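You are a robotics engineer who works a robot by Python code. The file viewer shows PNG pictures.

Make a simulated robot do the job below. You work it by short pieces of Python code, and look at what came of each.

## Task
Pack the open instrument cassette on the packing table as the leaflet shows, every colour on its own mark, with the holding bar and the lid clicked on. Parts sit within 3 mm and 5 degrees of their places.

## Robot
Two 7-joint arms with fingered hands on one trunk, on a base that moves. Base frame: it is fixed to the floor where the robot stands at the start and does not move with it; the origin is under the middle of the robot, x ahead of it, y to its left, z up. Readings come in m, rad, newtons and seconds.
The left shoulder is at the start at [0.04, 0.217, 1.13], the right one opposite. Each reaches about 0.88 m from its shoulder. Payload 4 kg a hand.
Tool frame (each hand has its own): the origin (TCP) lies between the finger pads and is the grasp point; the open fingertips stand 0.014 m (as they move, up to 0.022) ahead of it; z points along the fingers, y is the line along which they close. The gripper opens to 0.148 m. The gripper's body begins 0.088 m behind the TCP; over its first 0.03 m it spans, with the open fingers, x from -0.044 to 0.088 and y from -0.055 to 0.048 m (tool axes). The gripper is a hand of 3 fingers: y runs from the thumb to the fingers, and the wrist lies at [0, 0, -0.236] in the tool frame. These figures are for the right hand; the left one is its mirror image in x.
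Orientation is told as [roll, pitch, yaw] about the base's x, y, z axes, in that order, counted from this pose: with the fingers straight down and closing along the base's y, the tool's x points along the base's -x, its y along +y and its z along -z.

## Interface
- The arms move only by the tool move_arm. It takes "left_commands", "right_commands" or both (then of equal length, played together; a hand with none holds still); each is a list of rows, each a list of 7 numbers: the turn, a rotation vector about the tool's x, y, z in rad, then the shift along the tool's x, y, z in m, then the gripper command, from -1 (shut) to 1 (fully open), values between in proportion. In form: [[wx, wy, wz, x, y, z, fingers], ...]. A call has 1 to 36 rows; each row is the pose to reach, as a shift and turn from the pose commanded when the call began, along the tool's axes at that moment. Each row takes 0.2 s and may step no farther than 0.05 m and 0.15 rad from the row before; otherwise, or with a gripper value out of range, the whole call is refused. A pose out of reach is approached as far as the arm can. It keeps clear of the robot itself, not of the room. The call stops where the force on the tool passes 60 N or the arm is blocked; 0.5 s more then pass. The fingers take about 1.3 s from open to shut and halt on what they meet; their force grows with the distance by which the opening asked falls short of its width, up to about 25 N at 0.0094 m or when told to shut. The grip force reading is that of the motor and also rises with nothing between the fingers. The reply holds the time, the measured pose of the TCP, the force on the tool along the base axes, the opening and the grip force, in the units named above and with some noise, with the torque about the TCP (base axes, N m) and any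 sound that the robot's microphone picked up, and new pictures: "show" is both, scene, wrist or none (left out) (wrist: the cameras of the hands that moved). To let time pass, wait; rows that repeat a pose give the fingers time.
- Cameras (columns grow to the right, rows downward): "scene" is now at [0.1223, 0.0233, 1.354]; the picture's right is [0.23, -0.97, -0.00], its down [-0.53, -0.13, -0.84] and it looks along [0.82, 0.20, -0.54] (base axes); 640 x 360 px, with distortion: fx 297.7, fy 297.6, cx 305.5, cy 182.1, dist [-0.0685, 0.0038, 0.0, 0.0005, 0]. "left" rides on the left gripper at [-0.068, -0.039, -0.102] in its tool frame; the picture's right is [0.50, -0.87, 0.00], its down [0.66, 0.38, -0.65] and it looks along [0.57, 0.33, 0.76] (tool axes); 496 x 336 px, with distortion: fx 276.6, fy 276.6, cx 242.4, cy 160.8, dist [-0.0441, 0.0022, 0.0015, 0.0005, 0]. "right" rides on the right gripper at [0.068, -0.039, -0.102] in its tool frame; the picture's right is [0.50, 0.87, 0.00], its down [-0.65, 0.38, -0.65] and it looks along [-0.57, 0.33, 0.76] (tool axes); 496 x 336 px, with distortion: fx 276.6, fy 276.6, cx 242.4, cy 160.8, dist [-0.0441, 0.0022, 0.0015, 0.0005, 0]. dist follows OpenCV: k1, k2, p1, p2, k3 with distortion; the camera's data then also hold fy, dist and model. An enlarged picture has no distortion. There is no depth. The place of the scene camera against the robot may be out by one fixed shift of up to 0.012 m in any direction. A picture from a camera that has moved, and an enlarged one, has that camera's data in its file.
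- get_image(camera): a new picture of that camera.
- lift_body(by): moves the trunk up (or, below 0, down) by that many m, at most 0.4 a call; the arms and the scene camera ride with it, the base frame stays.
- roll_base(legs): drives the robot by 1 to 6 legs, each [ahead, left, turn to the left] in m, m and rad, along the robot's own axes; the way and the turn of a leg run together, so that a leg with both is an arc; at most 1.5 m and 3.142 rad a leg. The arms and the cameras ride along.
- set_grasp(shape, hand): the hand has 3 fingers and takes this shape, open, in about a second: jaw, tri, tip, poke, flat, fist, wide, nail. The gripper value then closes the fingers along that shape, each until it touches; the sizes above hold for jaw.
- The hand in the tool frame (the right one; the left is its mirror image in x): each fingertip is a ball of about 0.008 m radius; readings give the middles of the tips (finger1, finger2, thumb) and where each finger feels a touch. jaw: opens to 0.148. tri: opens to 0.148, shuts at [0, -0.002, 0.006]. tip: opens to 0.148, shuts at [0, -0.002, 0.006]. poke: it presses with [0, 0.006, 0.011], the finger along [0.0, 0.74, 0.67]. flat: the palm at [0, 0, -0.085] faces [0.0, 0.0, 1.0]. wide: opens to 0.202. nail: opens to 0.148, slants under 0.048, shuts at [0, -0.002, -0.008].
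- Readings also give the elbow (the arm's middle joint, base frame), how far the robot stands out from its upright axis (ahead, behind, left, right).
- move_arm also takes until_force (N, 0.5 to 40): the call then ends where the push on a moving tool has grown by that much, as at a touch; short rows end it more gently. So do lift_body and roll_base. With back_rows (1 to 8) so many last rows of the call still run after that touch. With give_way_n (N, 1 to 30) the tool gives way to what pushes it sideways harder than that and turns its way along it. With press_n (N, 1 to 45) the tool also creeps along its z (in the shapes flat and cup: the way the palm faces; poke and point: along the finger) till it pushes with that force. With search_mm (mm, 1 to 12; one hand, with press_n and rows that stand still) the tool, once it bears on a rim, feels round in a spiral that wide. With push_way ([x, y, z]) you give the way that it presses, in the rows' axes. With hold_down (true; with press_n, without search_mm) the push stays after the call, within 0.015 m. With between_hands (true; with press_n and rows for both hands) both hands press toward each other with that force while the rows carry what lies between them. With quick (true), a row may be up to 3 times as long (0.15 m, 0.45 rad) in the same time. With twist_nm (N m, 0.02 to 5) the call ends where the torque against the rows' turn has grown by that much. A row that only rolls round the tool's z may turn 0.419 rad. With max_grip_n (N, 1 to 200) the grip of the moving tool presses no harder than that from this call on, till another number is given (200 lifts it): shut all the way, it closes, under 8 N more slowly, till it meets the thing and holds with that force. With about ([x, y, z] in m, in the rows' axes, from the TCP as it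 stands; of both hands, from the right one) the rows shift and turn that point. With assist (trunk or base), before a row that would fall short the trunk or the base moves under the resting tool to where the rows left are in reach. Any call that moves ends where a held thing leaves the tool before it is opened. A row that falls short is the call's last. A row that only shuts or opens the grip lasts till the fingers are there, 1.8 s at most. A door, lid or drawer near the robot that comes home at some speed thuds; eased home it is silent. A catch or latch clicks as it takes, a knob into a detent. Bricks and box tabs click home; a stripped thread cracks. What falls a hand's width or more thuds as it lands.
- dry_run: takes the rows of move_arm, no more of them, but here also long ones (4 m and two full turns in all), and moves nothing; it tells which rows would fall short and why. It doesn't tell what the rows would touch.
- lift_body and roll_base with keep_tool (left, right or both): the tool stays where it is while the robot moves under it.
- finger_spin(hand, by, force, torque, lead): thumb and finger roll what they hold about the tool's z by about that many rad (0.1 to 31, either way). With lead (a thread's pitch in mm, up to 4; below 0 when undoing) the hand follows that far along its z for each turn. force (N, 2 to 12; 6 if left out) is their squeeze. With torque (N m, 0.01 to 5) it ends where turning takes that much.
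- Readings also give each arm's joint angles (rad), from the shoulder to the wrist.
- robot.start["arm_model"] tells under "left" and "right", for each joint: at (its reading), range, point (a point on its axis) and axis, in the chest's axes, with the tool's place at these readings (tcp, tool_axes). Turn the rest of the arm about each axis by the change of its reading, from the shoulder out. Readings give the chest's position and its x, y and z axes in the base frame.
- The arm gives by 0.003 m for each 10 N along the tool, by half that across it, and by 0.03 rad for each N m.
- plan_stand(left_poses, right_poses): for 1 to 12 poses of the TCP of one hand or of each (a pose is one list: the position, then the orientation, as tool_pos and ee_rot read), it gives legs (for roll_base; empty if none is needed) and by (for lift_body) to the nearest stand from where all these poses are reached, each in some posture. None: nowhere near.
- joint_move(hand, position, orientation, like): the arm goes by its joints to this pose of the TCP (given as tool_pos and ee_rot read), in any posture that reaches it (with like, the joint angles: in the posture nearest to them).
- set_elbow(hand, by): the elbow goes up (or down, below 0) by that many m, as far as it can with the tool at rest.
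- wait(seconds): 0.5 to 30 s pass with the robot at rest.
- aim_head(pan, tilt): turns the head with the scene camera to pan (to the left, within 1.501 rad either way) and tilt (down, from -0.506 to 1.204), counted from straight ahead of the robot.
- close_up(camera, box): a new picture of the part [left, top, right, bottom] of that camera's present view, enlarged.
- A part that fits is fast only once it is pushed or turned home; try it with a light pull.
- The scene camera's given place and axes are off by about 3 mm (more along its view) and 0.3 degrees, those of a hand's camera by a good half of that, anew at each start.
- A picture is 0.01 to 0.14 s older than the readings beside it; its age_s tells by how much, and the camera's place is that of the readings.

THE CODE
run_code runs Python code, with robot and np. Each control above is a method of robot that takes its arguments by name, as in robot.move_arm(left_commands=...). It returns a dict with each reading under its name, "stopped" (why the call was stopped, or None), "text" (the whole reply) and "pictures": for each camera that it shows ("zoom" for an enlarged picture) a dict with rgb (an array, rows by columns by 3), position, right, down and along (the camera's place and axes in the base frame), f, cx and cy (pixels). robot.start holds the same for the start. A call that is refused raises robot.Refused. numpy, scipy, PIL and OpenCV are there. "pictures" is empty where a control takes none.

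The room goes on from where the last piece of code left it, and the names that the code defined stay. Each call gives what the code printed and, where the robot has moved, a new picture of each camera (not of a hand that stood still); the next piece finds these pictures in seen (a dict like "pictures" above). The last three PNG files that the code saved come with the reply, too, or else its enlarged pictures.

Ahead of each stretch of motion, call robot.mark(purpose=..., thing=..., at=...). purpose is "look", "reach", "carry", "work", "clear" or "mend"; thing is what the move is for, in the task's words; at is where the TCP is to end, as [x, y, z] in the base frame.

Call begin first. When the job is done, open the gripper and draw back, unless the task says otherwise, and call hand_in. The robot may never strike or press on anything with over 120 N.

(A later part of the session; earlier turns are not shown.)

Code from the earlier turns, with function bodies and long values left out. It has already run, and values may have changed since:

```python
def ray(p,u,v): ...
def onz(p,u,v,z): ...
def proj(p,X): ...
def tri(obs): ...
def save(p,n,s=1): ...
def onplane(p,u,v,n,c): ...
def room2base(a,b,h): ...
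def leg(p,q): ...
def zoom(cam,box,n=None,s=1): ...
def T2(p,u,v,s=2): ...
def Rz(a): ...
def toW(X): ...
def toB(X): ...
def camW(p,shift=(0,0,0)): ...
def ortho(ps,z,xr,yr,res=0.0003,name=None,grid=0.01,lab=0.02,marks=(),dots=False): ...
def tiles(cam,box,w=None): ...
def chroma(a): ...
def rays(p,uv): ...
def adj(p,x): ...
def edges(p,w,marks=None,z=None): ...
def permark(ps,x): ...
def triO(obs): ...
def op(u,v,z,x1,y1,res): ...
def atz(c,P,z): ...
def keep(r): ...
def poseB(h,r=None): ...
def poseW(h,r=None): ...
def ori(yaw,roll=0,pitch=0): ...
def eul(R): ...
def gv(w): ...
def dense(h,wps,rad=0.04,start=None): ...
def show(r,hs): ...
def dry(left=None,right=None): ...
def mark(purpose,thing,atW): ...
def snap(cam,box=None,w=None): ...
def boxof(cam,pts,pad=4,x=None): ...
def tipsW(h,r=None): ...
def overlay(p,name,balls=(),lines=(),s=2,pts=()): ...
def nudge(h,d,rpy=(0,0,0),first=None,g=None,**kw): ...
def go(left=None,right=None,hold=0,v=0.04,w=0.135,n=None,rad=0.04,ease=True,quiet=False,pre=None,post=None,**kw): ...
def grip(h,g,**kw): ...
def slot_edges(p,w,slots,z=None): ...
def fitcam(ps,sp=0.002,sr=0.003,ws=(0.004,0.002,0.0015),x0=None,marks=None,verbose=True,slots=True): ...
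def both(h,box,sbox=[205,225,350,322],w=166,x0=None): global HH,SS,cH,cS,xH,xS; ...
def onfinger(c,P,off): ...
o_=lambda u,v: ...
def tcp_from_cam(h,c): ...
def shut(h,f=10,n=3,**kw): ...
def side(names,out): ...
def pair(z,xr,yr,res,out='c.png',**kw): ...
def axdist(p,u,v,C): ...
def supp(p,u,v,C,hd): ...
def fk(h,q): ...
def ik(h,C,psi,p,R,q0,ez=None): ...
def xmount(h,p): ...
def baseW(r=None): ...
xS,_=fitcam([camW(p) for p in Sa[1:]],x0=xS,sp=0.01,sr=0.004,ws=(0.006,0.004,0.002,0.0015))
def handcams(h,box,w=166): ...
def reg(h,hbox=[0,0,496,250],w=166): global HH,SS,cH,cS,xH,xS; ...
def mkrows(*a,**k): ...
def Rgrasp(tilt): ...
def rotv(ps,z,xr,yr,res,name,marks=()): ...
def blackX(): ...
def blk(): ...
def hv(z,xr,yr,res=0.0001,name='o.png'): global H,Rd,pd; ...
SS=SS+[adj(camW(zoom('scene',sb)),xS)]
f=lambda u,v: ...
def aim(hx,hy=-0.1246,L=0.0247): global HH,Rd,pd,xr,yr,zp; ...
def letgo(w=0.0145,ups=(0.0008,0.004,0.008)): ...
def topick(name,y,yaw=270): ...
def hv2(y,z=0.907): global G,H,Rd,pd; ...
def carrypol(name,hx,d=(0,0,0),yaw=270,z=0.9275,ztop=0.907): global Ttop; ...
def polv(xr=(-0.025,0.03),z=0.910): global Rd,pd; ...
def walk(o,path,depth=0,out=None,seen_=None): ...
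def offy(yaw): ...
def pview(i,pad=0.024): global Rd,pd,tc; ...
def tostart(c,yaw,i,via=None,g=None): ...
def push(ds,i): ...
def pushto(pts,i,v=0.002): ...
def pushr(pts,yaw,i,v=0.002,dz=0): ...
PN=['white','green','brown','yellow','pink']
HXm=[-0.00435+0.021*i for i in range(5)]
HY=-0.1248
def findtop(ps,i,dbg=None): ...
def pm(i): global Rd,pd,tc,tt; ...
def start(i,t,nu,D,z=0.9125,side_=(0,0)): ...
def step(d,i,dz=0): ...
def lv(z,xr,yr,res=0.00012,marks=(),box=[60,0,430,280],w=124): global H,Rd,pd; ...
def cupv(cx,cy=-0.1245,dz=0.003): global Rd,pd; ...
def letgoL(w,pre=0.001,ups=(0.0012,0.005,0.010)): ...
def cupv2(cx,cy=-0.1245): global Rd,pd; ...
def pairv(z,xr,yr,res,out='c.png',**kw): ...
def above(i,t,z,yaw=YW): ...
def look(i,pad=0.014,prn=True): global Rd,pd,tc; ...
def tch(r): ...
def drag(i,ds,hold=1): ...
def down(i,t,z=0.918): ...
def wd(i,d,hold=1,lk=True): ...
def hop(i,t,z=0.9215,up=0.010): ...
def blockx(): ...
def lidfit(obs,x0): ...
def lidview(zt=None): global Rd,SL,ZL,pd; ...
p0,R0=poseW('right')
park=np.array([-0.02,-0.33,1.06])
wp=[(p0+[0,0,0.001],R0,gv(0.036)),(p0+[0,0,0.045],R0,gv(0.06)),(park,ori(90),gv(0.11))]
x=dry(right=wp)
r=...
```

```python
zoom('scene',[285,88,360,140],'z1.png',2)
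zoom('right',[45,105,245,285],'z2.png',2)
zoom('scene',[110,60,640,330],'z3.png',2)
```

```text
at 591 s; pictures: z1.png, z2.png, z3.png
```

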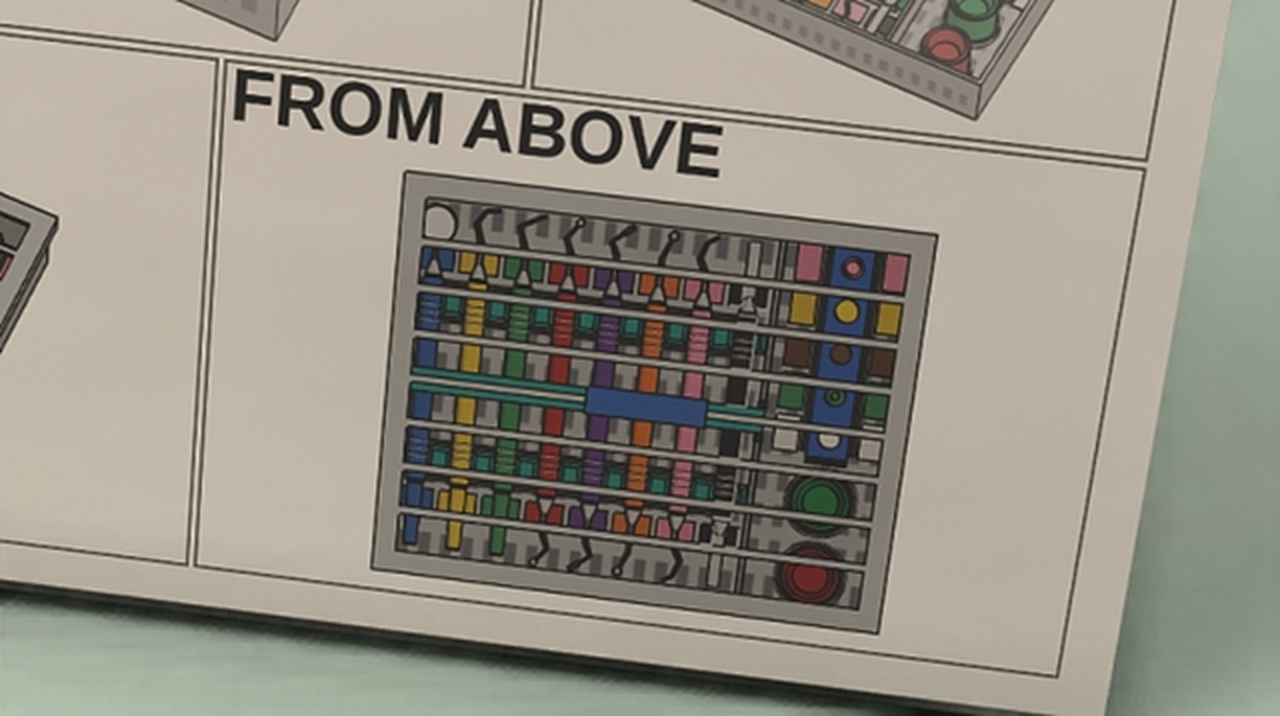

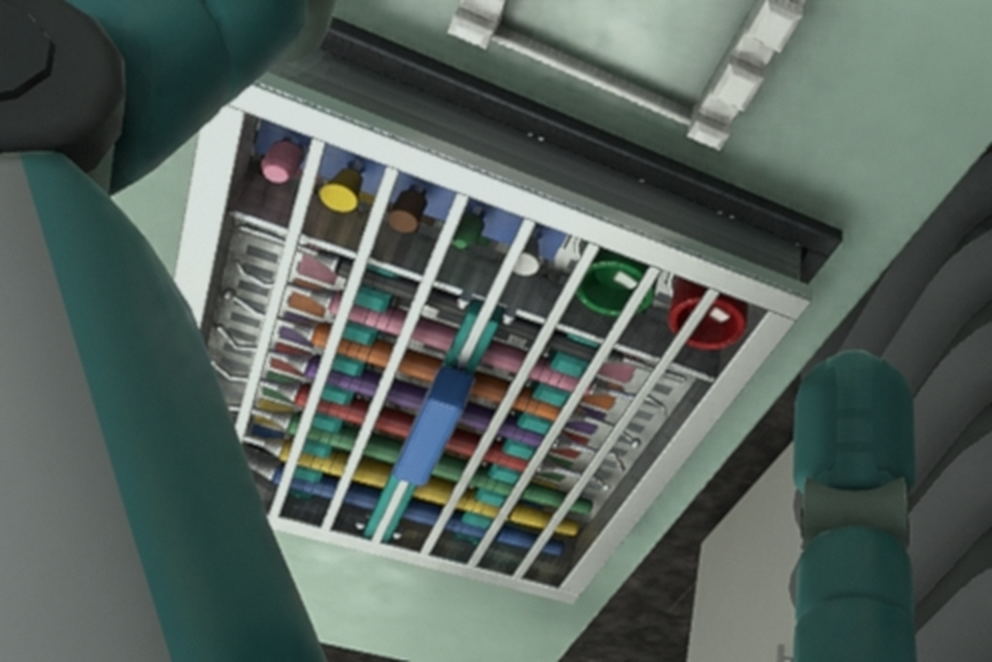

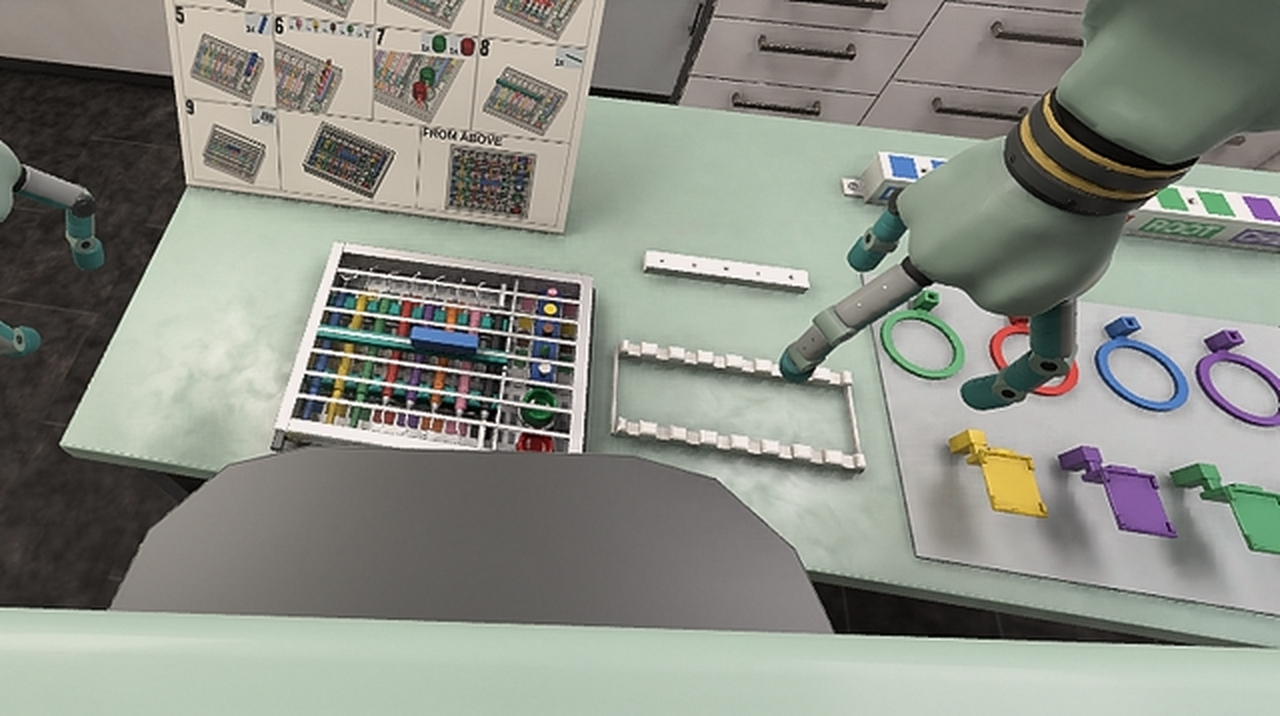

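Request:
hand_in()

```text
Handed in.
```

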